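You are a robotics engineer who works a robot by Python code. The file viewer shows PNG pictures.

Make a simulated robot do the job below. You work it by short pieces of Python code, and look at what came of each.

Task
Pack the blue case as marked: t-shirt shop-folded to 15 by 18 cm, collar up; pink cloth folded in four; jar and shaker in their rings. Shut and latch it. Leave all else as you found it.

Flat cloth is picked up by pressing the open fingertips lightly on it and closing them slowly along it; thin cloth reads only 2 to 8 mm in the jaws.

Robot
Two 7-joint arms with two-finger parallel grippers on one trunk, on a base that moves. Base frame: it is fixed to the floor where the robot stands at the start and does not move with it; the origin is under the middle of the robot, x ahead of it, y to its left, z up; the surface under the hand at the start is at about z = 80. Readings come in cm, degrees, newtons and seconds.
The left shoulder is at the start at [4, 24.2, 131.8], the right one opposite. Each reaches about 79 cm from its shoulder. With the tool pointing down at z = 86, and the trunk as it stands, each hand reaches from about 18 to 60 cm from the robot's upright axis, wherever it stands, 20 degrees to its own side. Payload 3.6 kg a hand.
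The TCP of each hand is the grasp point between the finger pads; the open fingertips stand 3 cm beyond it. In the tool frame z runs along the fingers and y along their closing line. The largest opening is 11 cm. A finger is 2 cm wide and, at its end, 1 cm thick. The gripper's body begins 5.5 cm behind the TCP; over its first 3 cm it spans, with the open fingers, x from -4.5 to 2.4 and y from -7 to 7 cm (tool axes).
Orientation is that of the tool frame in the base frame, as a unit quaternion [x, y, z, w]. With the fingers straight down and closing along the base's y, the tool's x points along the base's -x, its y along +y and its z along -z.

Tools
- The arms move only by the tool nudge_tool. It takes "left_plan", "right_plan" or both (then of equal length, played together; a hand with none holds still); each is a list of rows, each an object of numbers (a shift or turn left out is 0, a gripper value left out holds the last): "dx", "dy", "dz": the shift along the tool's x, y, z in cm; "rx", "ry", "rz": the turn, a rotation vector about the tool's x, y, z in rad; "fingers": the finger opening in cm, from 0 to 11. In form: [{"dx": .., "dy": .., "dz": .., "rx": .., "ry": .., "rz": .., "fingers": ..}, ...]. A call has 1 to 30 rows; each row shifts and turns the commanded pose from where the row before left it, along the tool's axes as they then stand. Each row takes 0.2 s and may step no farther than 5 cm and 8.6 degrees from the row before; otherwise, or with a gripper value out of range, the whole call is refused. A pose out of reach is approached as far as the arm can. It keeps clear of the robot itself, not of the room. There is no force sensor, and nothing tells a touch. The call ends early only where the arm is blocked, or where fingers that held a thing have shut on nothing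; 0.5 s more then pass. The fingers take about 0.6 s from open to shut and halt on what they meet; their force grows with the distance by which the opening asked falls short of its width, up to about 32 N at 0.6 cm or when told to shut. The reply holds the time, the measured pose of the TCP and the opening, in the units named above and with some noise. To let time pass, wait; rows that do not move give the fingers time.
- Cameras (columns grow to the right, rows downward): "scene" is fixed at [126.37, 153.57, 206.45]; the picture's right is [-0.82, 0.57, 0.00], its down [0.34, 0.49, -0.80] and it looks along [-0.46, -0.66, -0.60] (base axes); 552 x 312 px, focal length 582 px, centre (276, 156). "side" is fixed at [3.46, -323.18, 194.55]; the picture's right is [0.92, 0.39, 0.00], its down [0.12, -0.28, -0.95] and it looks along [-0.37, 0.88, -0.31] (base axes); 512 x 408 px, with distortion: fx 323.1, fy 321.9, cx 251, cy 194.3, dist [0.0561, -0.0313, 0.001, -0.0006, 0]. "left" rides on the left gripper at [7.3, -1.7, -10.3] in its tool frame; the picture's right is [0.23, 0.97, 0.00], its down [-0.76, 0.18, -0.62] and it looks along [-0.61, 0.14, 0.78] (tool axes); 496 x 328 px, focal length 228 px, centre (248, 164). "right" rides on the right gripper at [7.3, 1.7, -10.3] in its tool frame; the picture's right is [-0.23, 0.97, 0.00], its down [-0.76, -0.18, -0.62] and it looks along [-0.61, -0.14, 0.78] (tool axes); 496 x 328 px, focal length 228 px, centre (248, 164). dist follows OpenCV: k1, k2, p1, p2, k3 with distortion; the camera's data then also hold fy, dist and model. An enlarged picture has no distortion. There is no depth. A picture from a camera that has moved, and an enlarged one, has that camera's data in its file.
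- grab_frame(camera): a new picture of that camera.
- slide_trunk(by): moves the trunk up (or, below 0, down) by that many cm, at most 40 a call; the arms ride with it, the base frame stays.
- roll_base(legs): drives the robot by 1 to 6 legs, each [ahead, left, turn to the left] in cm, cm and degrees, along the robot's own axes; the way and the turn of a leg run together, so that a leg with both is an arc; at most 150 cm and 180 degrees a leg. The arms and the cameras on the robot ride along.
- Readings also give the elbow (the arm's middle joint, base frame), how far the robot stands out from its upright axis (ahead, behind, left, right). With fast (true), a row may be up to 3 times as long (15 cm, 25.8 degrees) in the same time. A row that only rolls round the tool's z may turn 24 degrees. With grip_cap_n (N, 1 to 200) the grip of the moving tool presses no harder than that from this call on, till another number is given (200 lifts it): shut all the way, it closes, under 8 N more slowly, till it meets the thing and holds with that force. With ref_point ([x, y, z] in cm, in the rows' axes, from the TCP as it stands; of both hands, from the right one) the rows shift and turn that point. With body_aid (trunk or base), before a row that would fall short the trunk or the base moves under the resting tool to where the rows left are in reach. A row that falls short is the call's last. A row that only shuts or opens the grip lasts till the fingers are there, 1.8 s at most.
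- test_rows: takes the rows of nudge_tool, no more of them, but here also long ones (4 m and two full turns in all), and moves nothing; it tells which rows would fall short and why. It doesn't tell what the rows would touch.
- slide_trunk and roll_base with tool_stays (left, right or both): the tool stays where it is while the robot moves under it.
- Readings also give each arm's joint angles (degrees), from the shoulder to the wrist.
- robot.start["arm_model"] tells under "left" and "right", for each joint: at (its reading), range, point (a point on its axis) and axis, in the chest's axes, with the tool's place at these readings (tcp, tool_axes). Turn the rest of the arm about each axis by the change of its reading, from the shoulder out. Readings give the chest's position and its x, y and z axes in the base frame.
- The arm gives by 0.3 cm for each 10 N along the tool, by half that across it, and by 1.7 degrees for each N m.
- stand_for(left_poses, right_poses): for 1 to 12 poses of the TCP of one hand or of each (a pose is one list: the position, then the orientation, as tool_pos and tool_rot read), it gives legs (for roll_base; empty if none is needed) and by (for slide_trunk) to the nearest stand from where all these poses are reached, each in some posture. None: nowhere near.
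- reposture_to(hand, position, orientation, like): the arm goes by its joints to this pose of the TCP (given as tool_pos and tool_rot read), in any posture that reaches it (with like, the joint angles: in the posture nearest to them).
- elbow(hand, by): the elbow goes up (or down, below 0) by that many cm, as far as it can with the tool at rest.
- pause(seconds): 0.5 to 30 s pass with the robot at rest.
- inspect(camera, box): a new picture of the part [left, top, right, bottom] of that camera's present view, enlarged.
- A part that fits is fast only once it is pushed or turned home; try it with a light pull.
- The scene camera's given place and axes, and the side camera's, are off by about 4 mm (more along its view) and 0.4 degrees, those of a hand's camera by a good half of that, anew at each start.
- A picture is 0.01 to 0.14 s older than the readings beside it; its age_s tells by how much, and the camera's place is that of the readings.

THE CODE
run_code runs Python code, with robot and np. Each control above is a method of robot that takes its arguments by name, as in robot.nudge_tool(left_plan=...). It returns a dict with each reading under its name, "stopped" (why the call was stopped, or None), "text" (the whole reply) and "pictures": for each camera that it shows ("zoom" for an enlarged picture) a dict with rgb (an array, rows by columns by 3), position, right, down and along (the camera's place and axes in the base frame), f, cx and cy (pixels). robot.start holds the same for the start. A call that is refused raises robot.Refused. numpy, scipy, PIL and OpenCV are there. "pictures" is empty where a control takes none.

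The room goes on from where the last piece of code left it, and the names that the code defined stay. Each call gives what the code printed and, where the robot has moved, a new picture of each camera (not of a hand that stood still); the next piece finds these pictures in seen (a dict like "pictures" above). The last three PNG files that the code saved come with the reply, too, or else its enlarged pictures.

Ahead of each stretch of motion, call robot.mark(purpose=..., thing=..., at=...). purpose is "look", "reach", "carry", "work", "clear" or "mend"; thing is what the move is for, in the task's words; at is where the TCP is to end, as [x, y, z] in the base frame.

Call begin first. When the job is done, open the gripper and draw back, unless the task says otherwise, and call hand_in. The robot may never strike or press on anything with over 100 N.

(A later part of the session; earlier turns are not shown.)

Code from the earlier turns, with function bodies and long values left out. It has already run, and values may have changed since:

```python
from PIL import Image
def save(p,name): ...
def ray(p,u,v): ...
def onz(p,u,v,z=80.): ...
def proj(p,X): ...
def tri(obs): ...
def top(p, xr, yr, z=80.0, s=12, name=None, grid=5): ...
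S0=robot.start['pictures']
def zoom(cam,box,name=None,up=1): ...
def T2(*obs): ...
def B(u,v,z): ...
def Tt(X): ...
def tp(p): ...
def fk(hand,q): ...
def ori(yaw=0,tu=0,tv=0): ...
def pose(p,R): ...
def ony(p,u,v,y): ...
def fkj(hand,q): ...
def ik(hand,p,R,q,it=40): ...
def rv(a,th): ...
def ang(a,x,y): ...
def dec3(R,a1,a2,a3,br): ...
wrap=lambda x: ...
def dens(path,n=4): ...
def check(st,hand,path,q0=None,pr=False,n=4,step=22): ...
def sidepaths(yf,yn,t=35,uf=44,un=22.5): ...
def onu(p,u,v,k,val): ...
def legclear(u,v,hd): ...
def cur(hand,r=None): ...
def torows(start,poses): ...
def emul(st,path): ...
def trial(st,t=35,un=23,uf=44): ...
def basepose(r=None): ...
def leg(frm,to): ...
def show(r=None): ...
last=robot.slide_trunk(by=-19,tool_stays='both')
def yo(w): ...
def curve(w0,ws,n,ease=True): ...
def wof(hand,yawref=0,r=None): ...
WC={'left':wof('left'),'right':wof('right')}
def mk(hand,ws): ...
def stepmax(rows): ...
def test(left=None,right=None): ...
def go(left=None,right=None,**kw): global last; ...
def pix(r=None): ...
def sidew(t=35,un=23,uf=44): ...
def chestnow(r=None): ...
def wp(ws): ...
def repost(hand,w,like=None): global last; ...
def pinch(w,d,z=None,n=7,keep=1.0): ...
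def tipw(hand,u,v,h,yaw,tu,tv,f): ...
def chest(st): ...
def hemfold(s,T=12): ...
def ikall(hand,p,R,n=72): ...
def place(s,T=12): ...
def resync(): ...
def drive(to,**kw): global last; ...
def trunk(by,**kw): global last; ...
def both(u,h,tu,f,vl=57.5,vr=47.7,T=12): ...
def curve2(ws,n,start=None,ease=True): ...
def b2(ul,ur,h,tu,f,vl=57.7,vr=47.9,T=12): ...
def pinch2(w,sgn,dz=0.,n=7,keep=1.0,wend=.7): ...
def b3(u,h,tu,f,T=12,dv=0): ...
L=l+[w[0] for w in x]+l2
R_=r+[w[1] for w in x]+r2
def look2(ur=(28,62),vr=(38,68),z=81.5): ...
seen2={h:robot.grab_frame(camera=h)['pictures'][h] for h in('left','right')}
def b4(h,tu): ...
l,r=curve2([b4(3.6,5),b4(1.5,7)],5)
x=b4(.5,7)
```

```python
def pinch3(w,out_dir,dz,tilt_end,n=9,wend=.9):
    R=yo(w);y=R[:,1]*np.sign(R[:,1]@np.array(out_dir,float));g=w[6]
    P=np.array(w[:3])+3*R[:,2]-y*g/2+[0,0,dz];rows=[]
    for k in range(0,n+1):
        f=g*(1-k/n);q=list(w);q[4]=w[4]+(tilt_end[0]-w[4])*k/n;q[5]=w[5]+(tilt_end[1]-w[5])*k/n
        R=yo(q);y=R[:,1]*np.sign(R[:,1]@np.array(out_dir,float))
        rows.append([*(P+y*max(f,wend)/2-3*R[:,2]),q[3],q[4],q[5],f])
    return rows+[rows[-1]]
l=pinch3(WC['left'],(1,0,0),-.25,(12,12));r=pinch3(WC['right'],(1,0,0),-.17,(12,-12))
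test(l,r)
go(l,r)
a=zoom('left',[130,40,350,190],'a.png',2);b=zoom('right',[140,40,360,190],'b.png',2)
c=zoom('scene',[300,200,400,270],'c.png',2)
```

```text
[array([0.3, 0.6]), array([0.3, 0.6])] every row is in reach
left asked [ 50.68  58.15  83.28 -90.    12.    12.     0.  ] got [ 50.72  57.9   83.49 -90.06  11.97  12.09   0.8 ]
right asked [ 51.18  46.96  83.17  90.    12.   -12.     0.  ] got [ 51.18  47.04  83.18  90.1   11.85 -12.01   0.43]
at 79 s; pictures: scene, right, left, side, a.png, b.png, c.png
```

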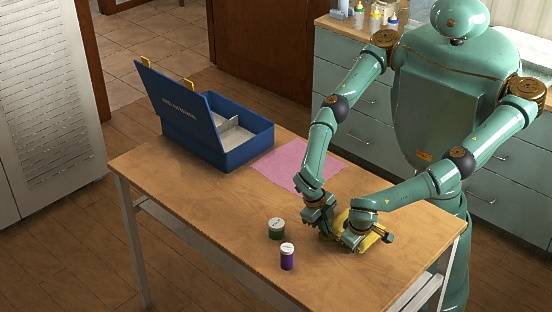

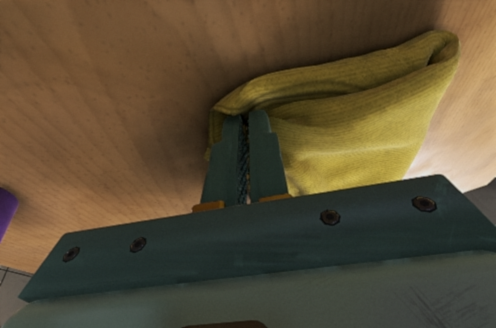

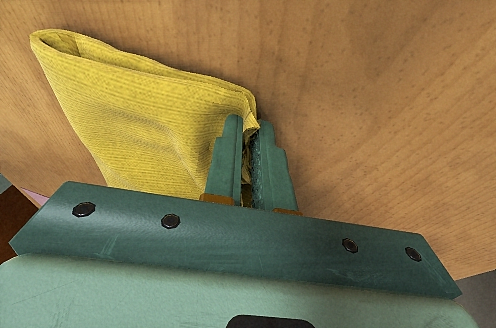

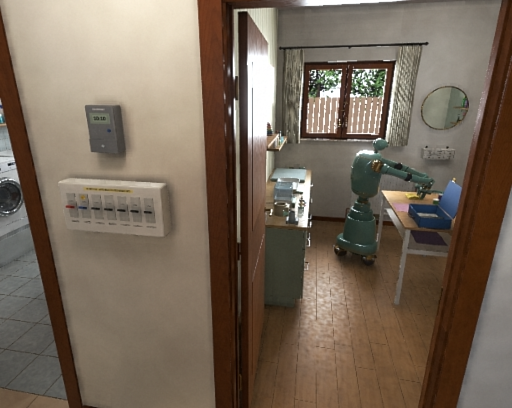

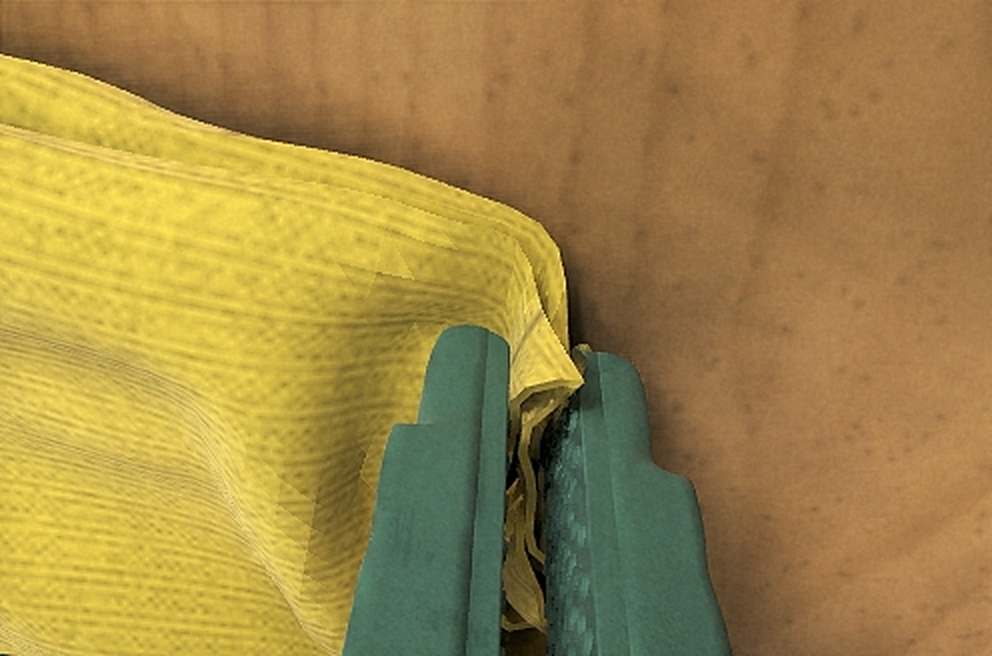

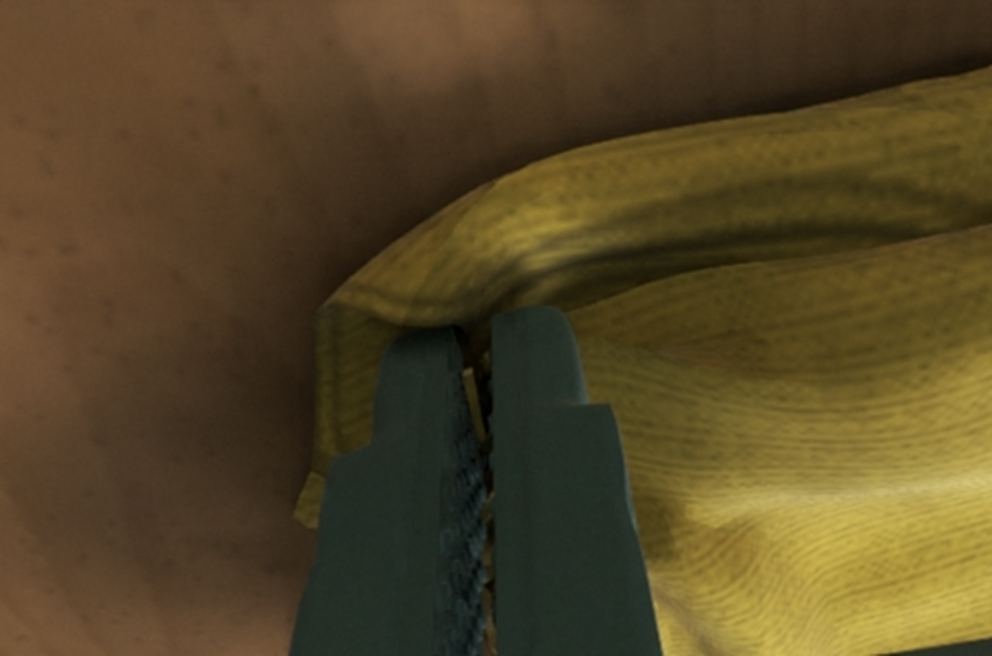

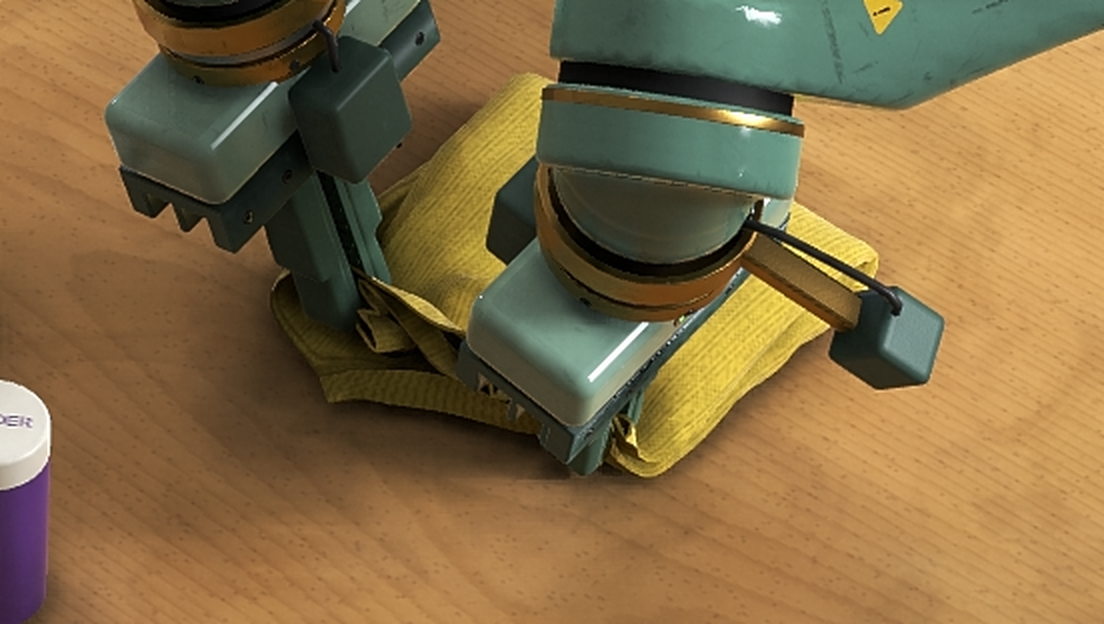

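```python
robot.mark(purpose='mend',thing='t-shirt',at=list(B(53.1,47.2,82.9)))
rw=lambda u,h,tu,f,T=7: tipw('right',u,47.6,h,90,tu,-T,f)
r=[rw(50.7,.9,11,1.3,11),rw(51.2,1.5,9,2.6,10),rw(52,1.6,7,4.2,8),rw(52.6,1.3,7,5.4),rw(52.6,.7,7,5.4),rw(52.6,.35,7,5.4),rw(52.6,.05,7,5.4)]
test(right=r)
go(right=r)
b=zoom('right',[140,40,360,190],'b.png',2)
```

```text
[array([0.7, 2.8])] every row is in reach
right asked [52.96 47.24 82.76 90.    7.   -7.    5.4 ] got [52.91 47.29 82.95 90.18  6.95 -7.07  5.43]
at 80 s; pictures: scene, right, side, b.png
```

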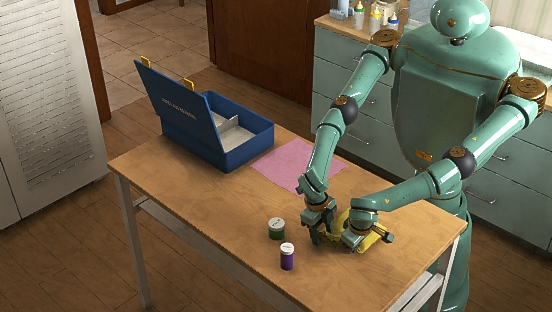

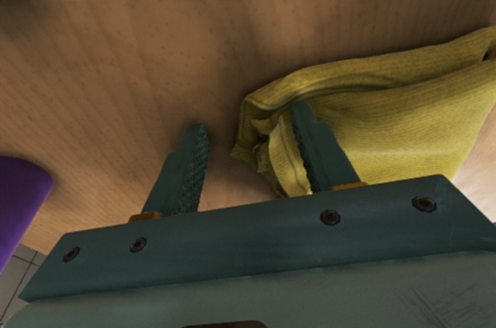

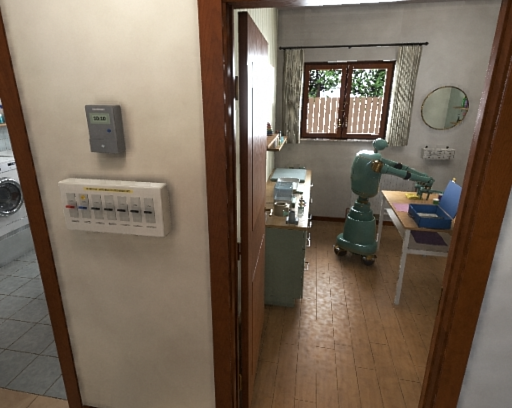

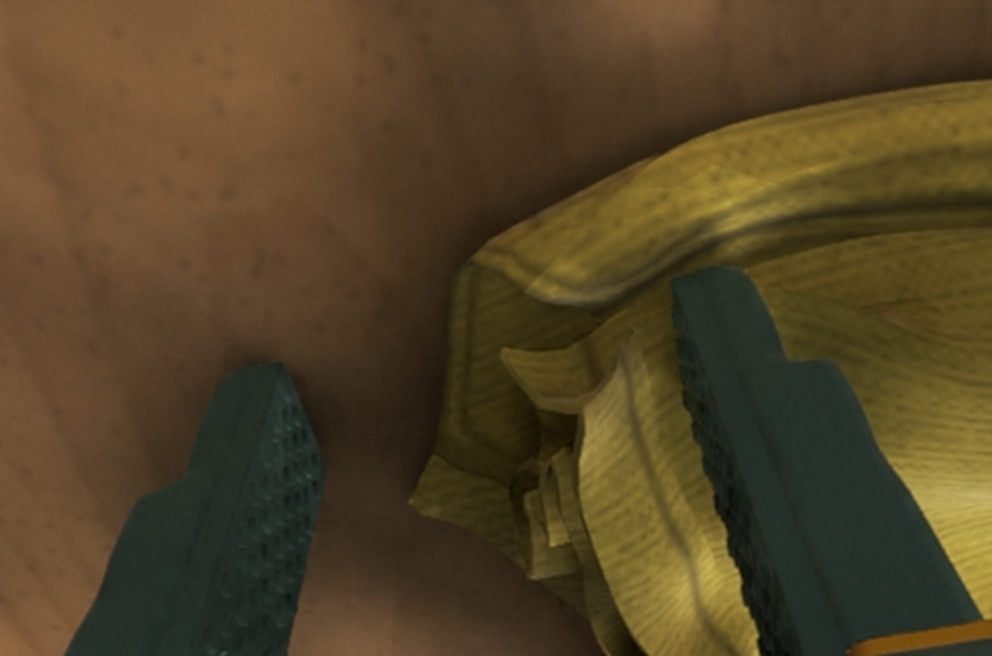

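```python
def plough(w,out_dir,fs,tilts,fkeep=2.2,wend=.8):
    "inner finger stays in place; the outer fingertip keeps its height until the gap is fkeep"
    R=yo(w);o=np.array(out_dir,float);y=R[:,1]*np.sign(R[:,1]@o);g=w[6]
    c=np.array(w[:3])+3*R[:,2];P=c-y*g/2;zo=(c+y*g/2)[2];rows=[]
    for f,t in zip(fs,tilts):
        q=list(w);q[4],q[5]=t;R=yo(q);y=R[:,1]*np.sign(R[:,1]@o);ff=max(f,wend)
        if f>=fkeep: P[2]=zo-(y*ff)[2]
        rows.append([*(P+y*ff/2-3*R[:,2]),q[3],q[4],q[5],f])
    return rows+[rows[-1]]
fs=[4.8,4.2,3.7,3.2,2.7,2.2,1.7,1.2,.6,0]
r=plough(WC['right'],(1,0,0),fs,[(t,-7) for t in(7.8,8.8,9.7,10.6,11.4,12,12,12,12,12)])
test(right=r)
go(right=r)
b=zoom('right',[140,40,360,190],'b.png',2);c=zoom('scene',[300,200,400,270],'c.png',2)
```

```text
[array([0.3, 1. ])] every row is in reach
right asked [50.93 47.22 82.76 90.   12.   -7.    0.  ] got [50.95 47.24 82.97 89.8  11.44 -6.84  0.35]
at 83 s; pictures: scene, right, side, b.png, c.png
```

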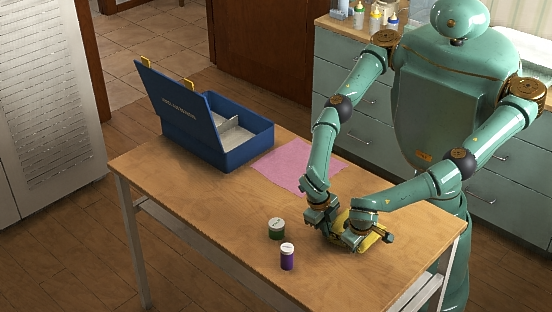

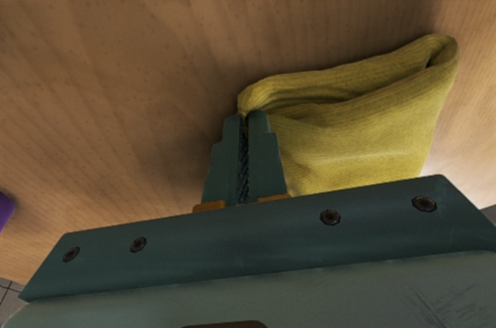

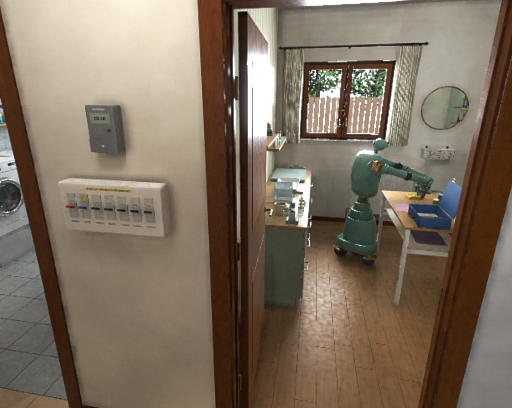

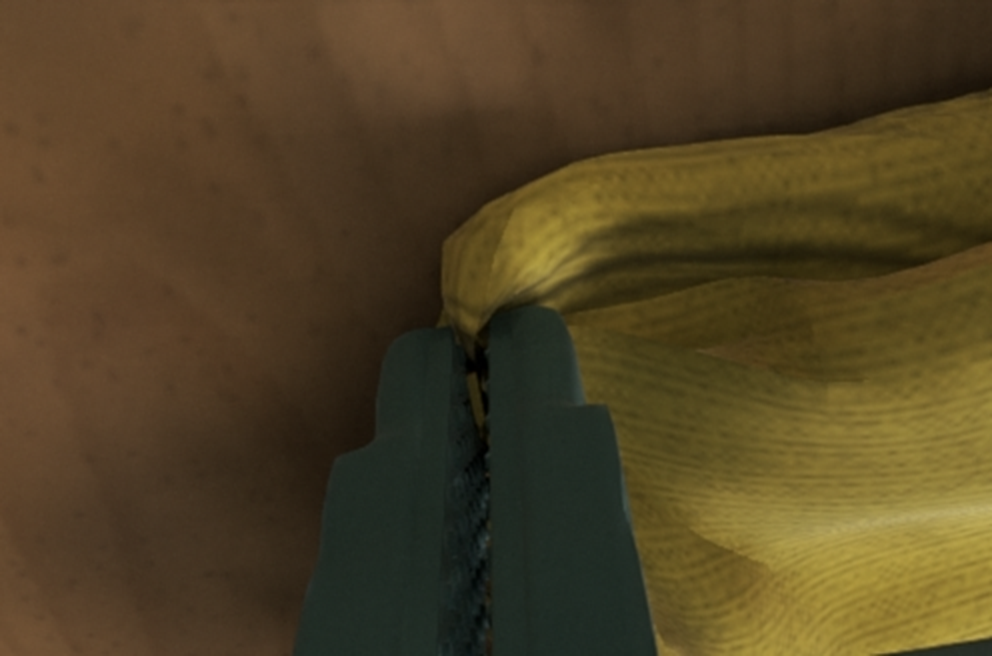

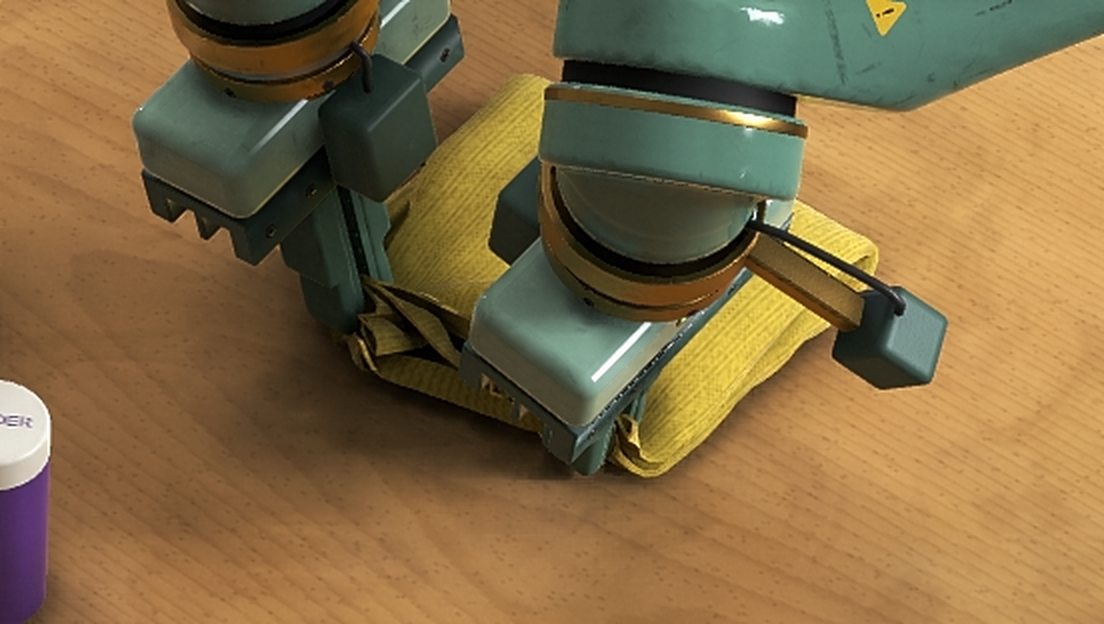

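```python
def b5(u,h,tu,f=0,dv=0): return tipw('left',u-.25,57.5+dv,h+.1,-90,tu,12,f),tipw('right',u+.25,47.6+dv,h-.1,90,tu,-8,f)
robot.mark(purpose='carry',thing='t-shirt',at=list(B(48,52.6,91)))
l,r=curve2([b5(49.7,3,9),b5(47.5,8,5)],7)
go(l,r)
a=zoom('side',[393,175,425,205],'a.png',2);b=zoom('right',[140,10,400,190],'b.png',2);c=zoom('scene',[300,190,410,270],'c.png',2)
```

```text
left asked [ 47.51  58.12  90.92 -90.     5.    12.     0.  ] got [ 47.45  57.91  91.12 -90.2    4.93  11.97   0.77]
right asked [48.01 47.18 90.61 90.    5.   -8.    0.  ] got [47.86 47.18 90.61 90.25  4.25 -7.93  0.34]
at 86 s; pictures: scene, right, left, side, a.png, b.png, c.png
```

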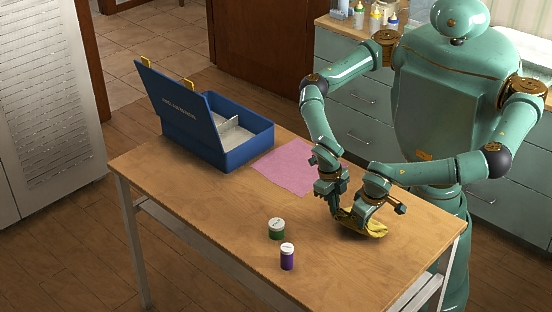

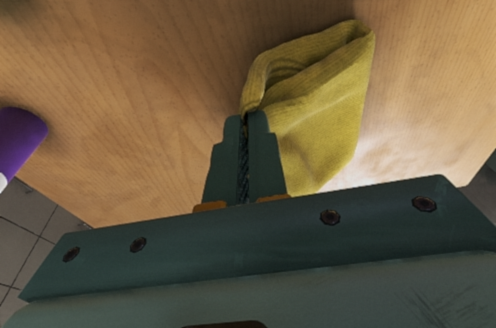

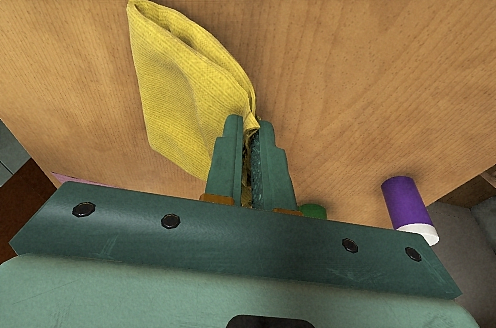

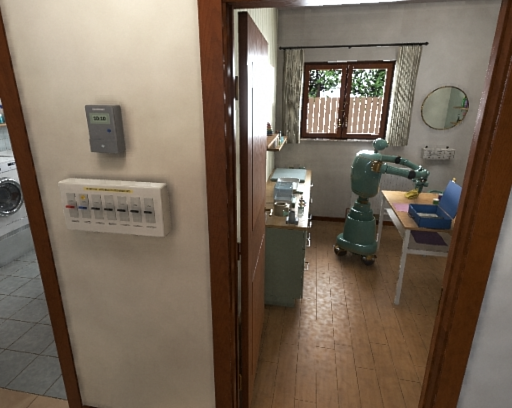

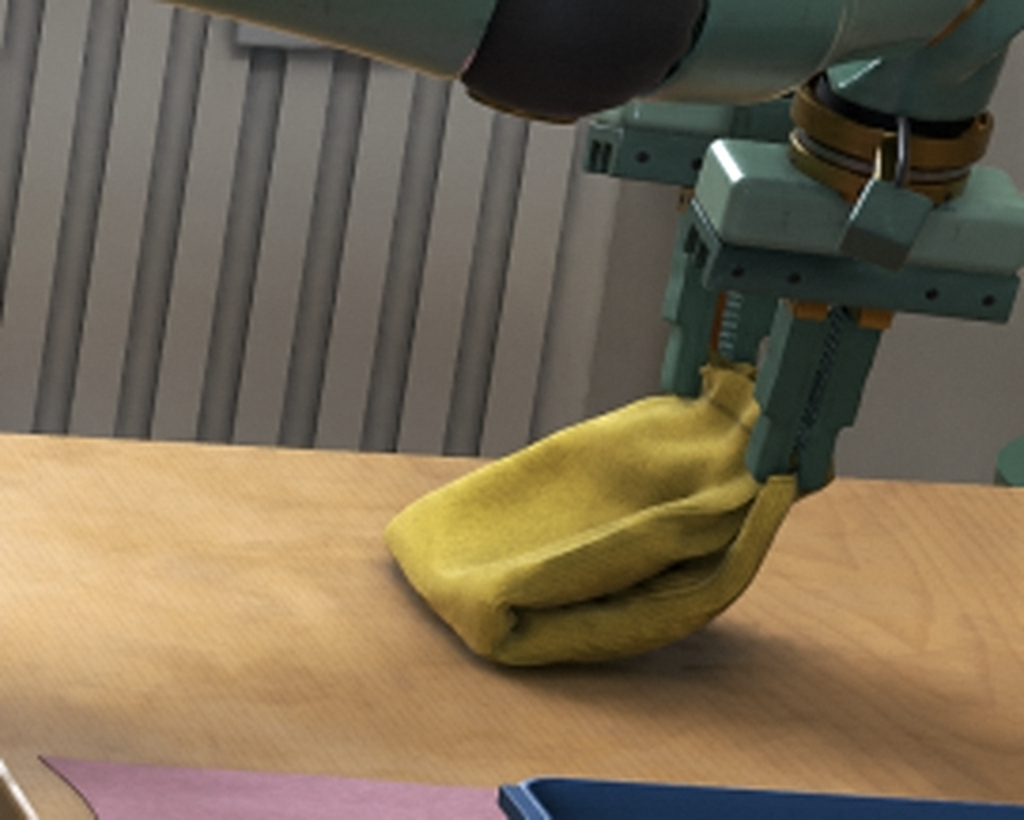

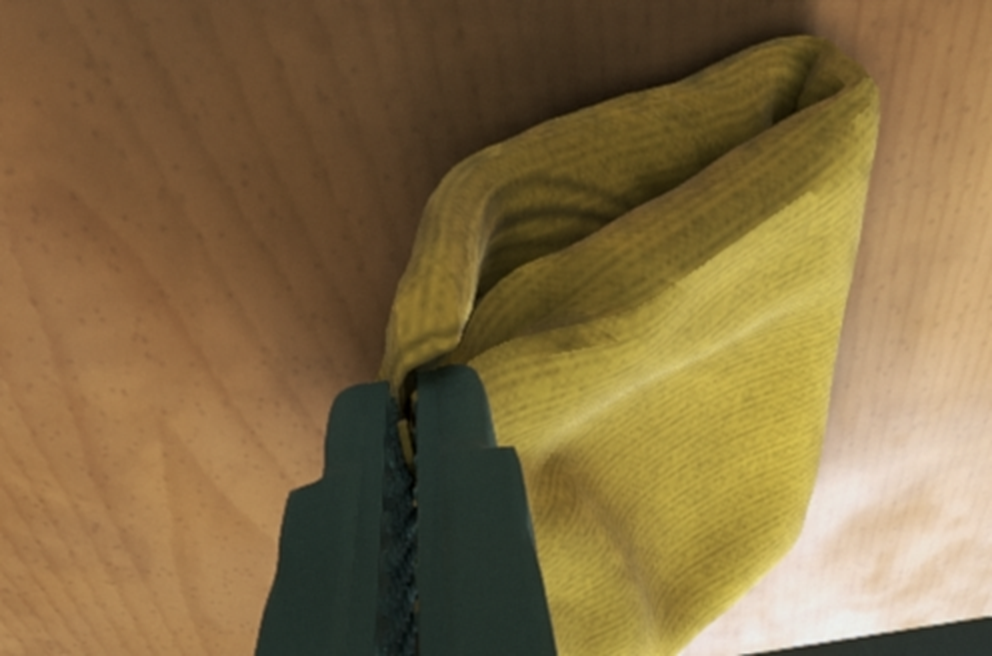

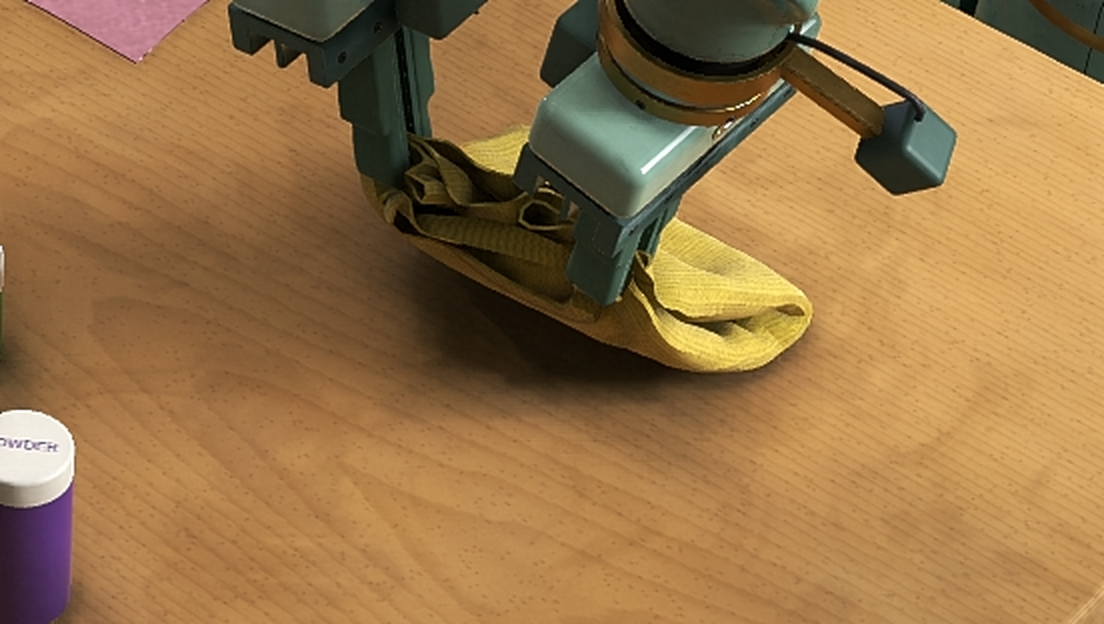

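```python
robot.mark(purpose='carry',thing='t-shirt',at=list(B(41,-6.4,111)))
l,r=curve2([b5(43.5,13.5,1),b5(41,18,0)],7)
go(l,r)
trunk(10)
print(last['left_width'],last['right_width'])
a=zoom('side',[385,160,425,205],'a.png',2)
if min(last['left_width'],last['right_width'])>.2:
    drive((-7.5,-6,0));show()
    b=zoom('scene',[150,50,310,180],'b.png',2);c=zoom('side',[400,160,470,235],'c.png',2)
```

```text
left asked [ 40.75  58.12 100.93 -90.     0.    12.     0.  ] got [ 40.58  57.93 101.05 -90.13  -0.04  12.08   0.77]
right asked [ 41.25  47.18 100.62  90.    -0.    -8.     0.  ] got [ 41.07  47.21 100.57  89.84  -0.43  -8.03   0.34]
chest [-15.43, 50.98, 128.82] None
0.77 0.34
base [-7.38 -5.75 -0.2 ] None
left [ 40.45  -1.39 111.08] z [ 0.   -0.2  -0.98] x [ 0.01  0.98 -0.2 ] w 0.77 [96.8, 23.8, -91.8, 91.5, 124.6, -93.5, 4.7]
right [ 40.81 -12.1  110.57] z [ 0.01  0.14 -0.99] x [-0.01 -0.99 -0.14] w 0.34 [95.5, 23.8, -90.6, 91.0, 124.0, -99.0, 7.6]
base [-7.38 -5.75 -0.2 ] chest z 128.82 t 93.7 stopped None
at 94 s; pictures: scene, right, left, side, a.png, b.png, c.png
```

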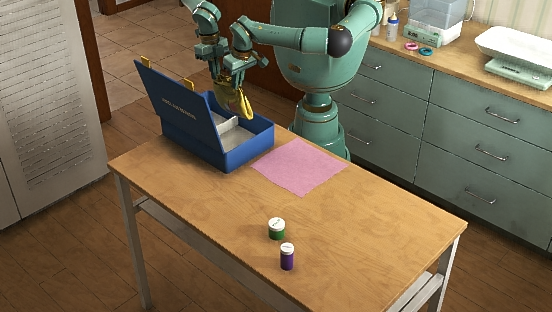

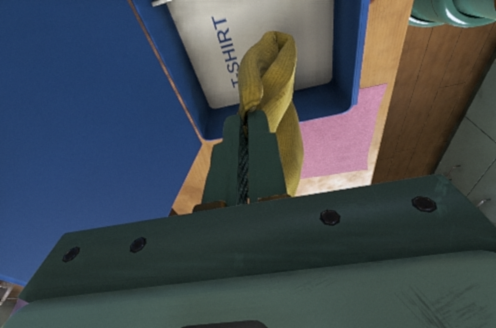

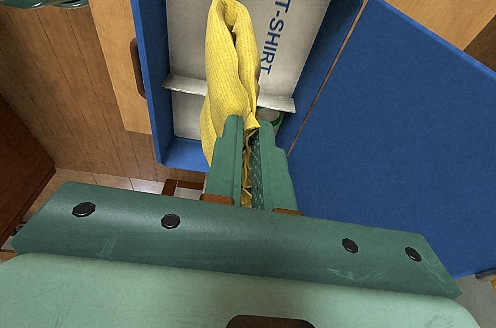

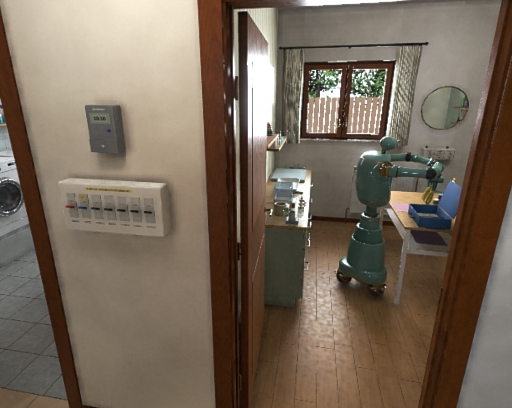

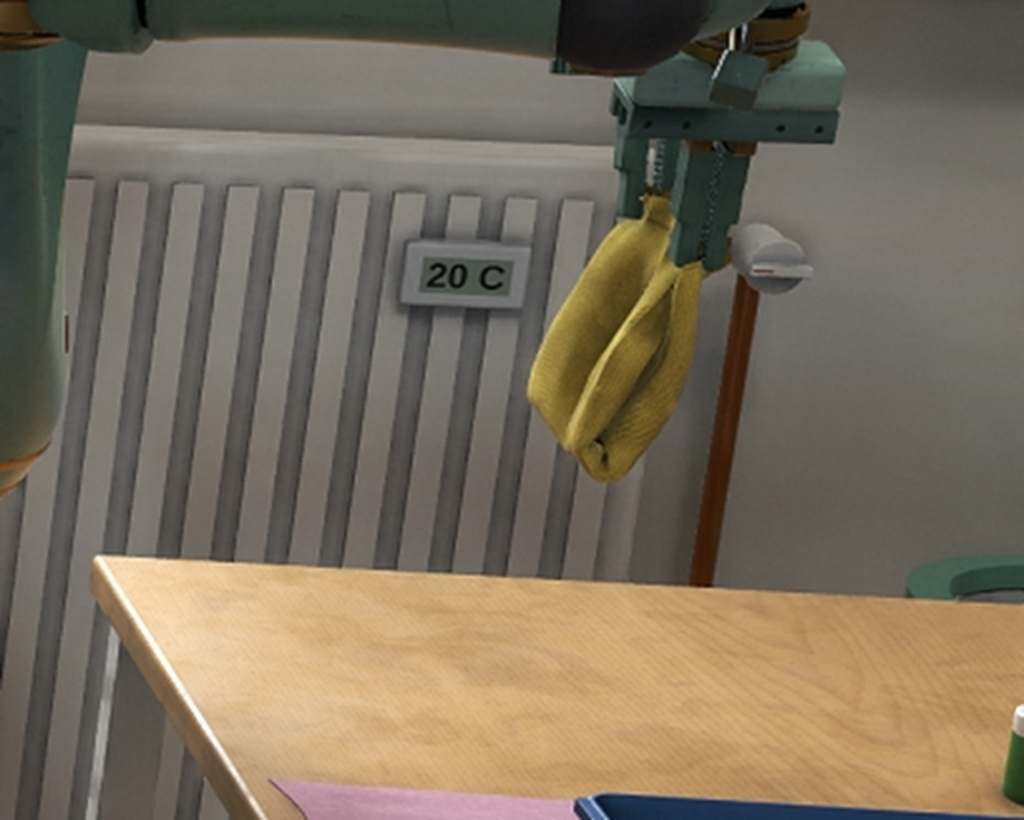

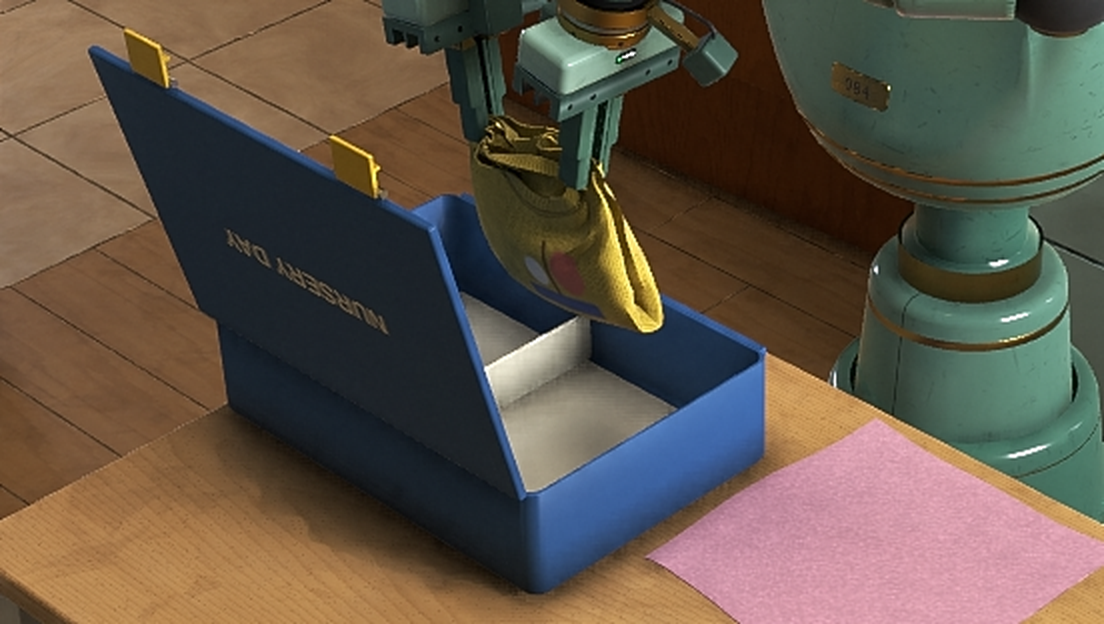

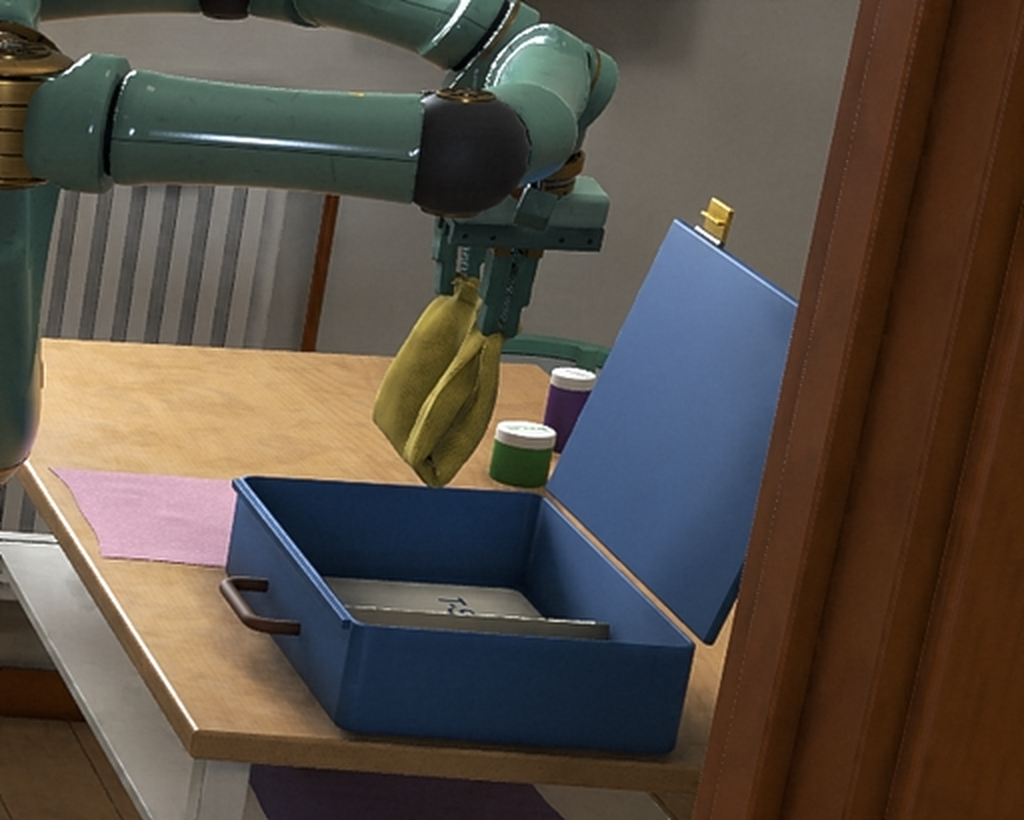

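```python
S6={k:tp(v) for k,v in seen.items()}
for z,n in((80.5,'a.png'),(90.0,'b.png')):
    Image.fromarray(np.concatenate([top(S6[h],(20,60),(-36,10),z,14) for h in('left','right')],1)).save(n)
top(tp(S0['right']),(20,60),(-36,10),80.5,16,'c.png')
sc=tp(c);print('packet bottom',tri([(tp(b),652/2,330/2),(sc,377/2,415/2)]), onu(sc,435/2,486/2,1,-13.5))
```

```text
packet bottom (array([38.09,  2.4 , 96.97]), [array([-0.4,  0.1]), array([-0.4, -0.2])]) [ 38.44 -13.5   95.95]
at 94 s; pictures: a.png, b.png, c.png
```

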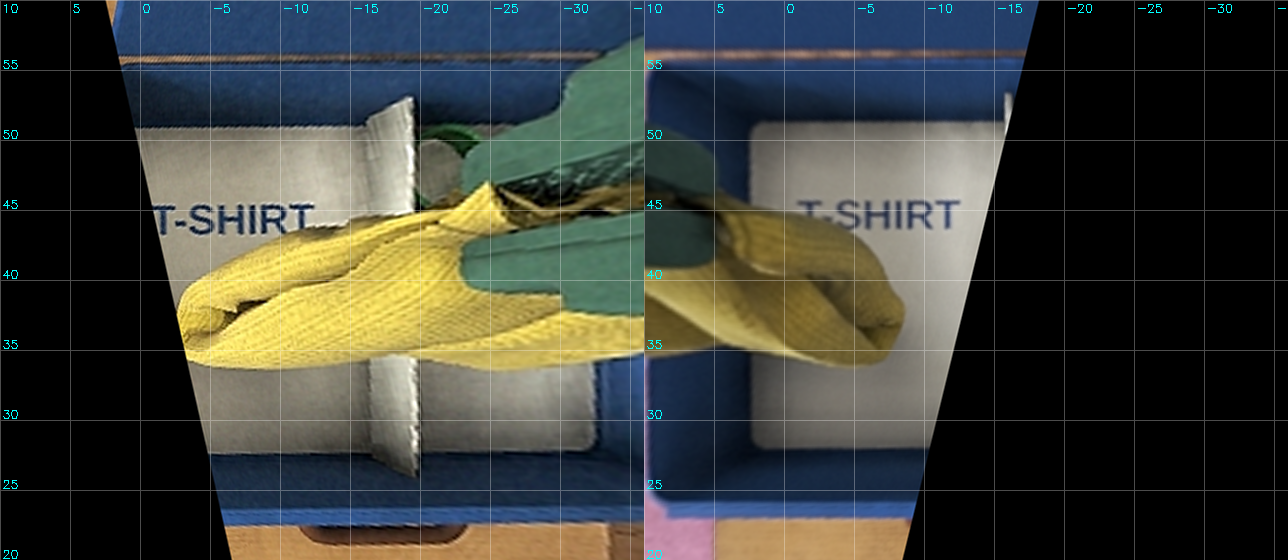

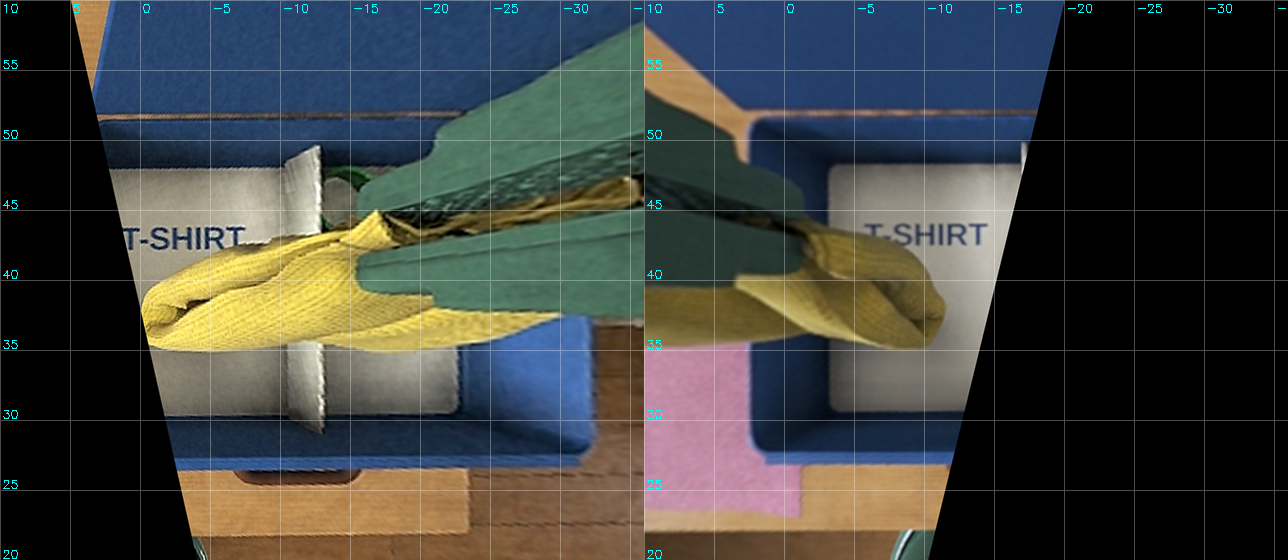

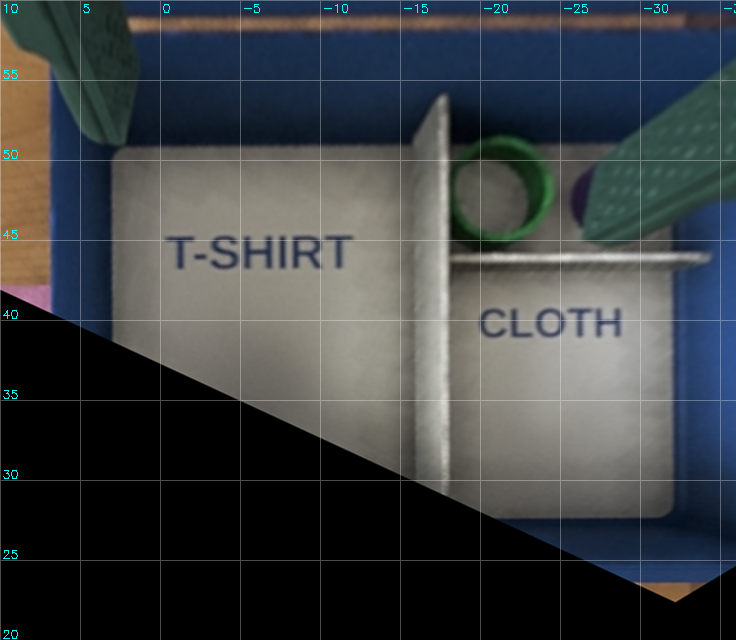

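```python
def b6(u,z,tu,f=0,vl=-1.5,vr=-11.3,Tl=12,Tr=8): return tipw('left',u-.2,vl,z-79.9+.2,-90,tu,Tl,f),tipw('right',u+.2,vr,z-79.75-.2,90,tu,-Tr,f)
robot.mark(purpose='carry',thing='t-shirt',at=list(B(46,-6.4,97)))
l,r=curve2([b6(44.5,103,-14),b6(47.3,95,-27)],11)
rest=[b6(46.5,92.5,-27),b6(41,91,-22),b6(37.5,87.5,-14),b6(35.5,84,-5)]
test(l+[w[0] for w in rest],r+[w[1] for w in rest])
go(l,r)
b=zoom('scene',[170,70,290,180],'b.png',2);c=zoom('side',[400,175,460,230],'c.png',2)
```

```text
[array([5.4, 9. ]), array([5.4, 9. ])] every row is in reach
left asked [ 45.75  -0.9   97.81 -90.   -27.    12.     0.  ] got [ 45.8   -0.67  97.82 -90.14 -26.75  12.02   0.76]
right asked [ 46.14 -11.7   97.44  90.   -27.    -8.     0.  ] got [ 46.12 -11.57  97.46  89.66 -26.79  -8.1    0.34]
at 98 s; pictures: scene, right, left, side, b.png, c.png
```

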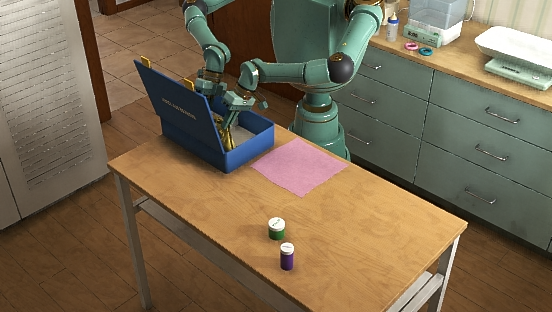

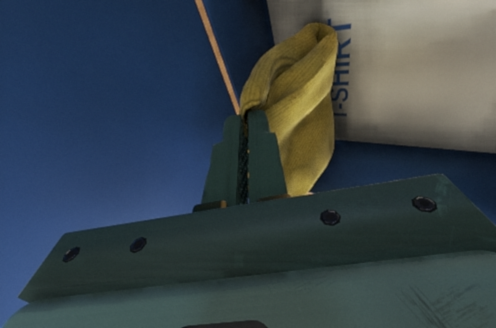

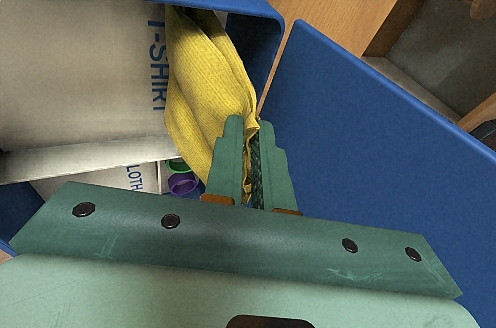

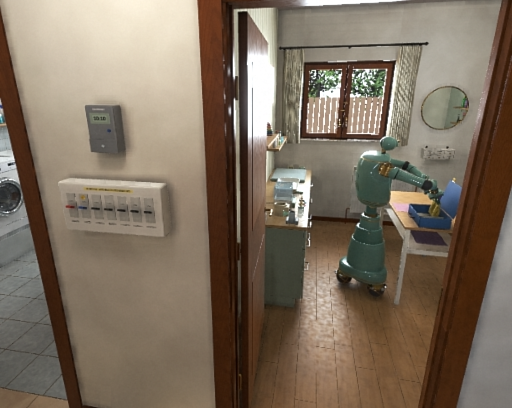

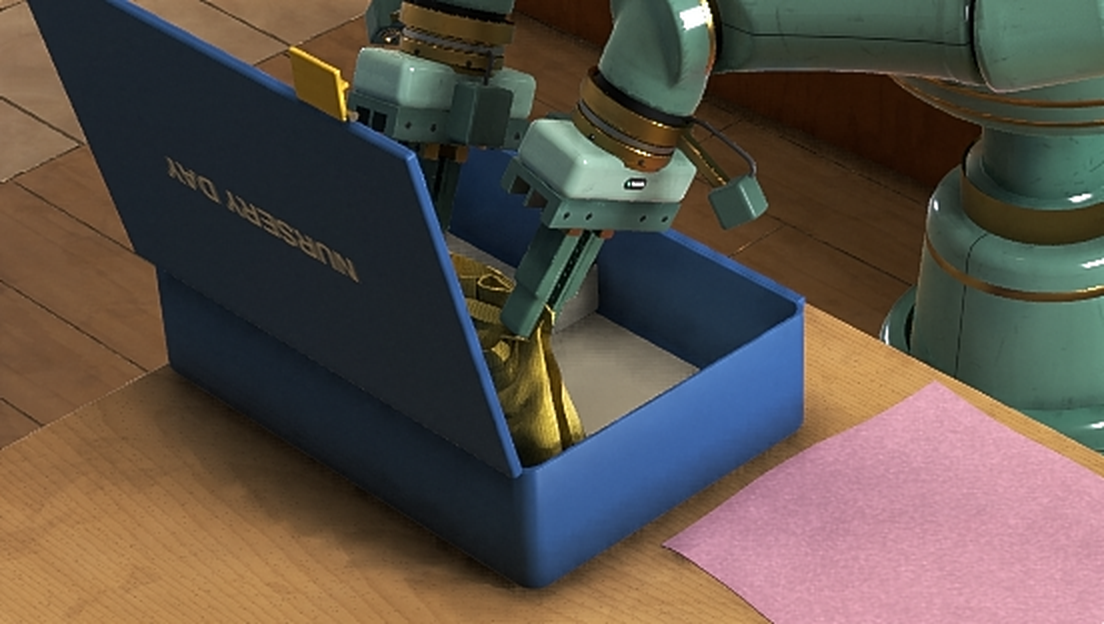

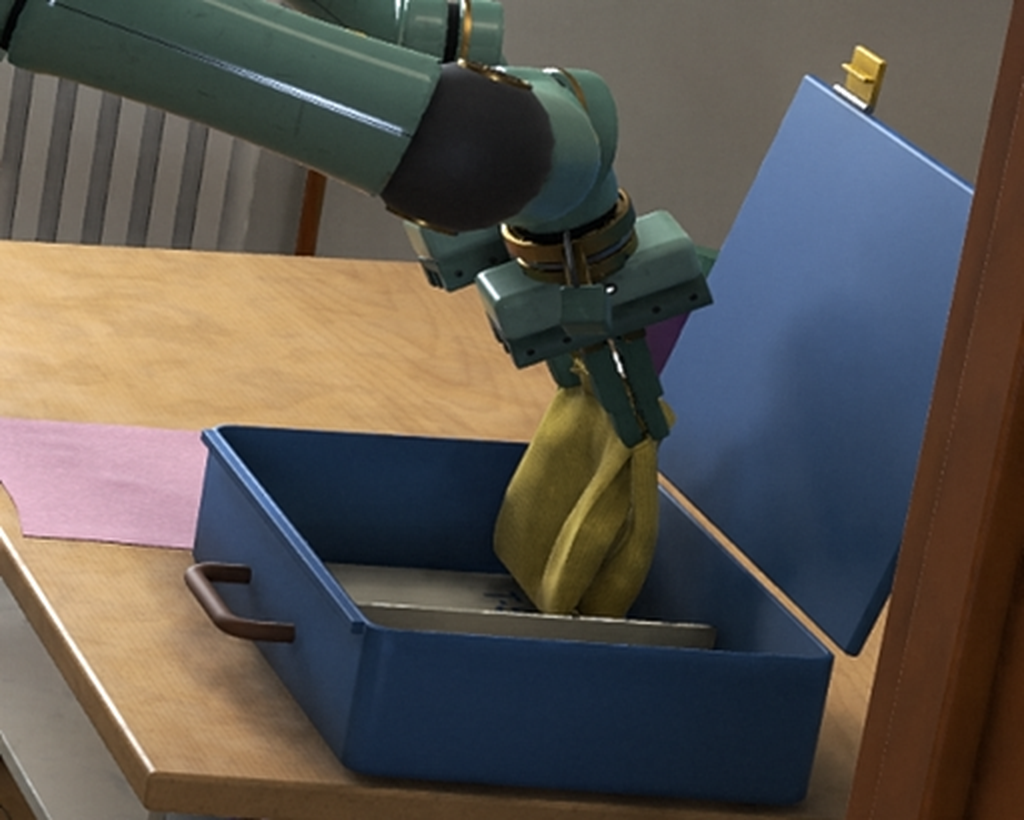

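```python
l,r=curve2([b6(48.9,94.3,-29,vl=-1.9,vr=-11.7),b6(48.6,92.3,-30,vl=-1.9,vr=-11.7),b6(45.5,91.5,-30,vl=-1.9,vr=-11.7),b6(41,90,-25,vl=-1.9,vr=-11.7)],12)
go(l,r)
b=zoom('scene',[170,70,290,180],'b.png',2);c=zoom('side',[400,175,460,230],'c.png',2)
```

```text
left asked [ 39.54  -1.3   92.86 -90.   -25.    12.     0.  ] got [ 39.53  -1.17  92.77 -89.84 -25.11  11.94   0.76]
right asked [ 39.94 -12.1   92.49  90.   -25.    -8.     0.  ] got [ 39.88 -12.06  92.5   89.7  -24.95  -8.13   0.34]
at 101 s; pictures: scene, right, left, side, b.png, c.png
```

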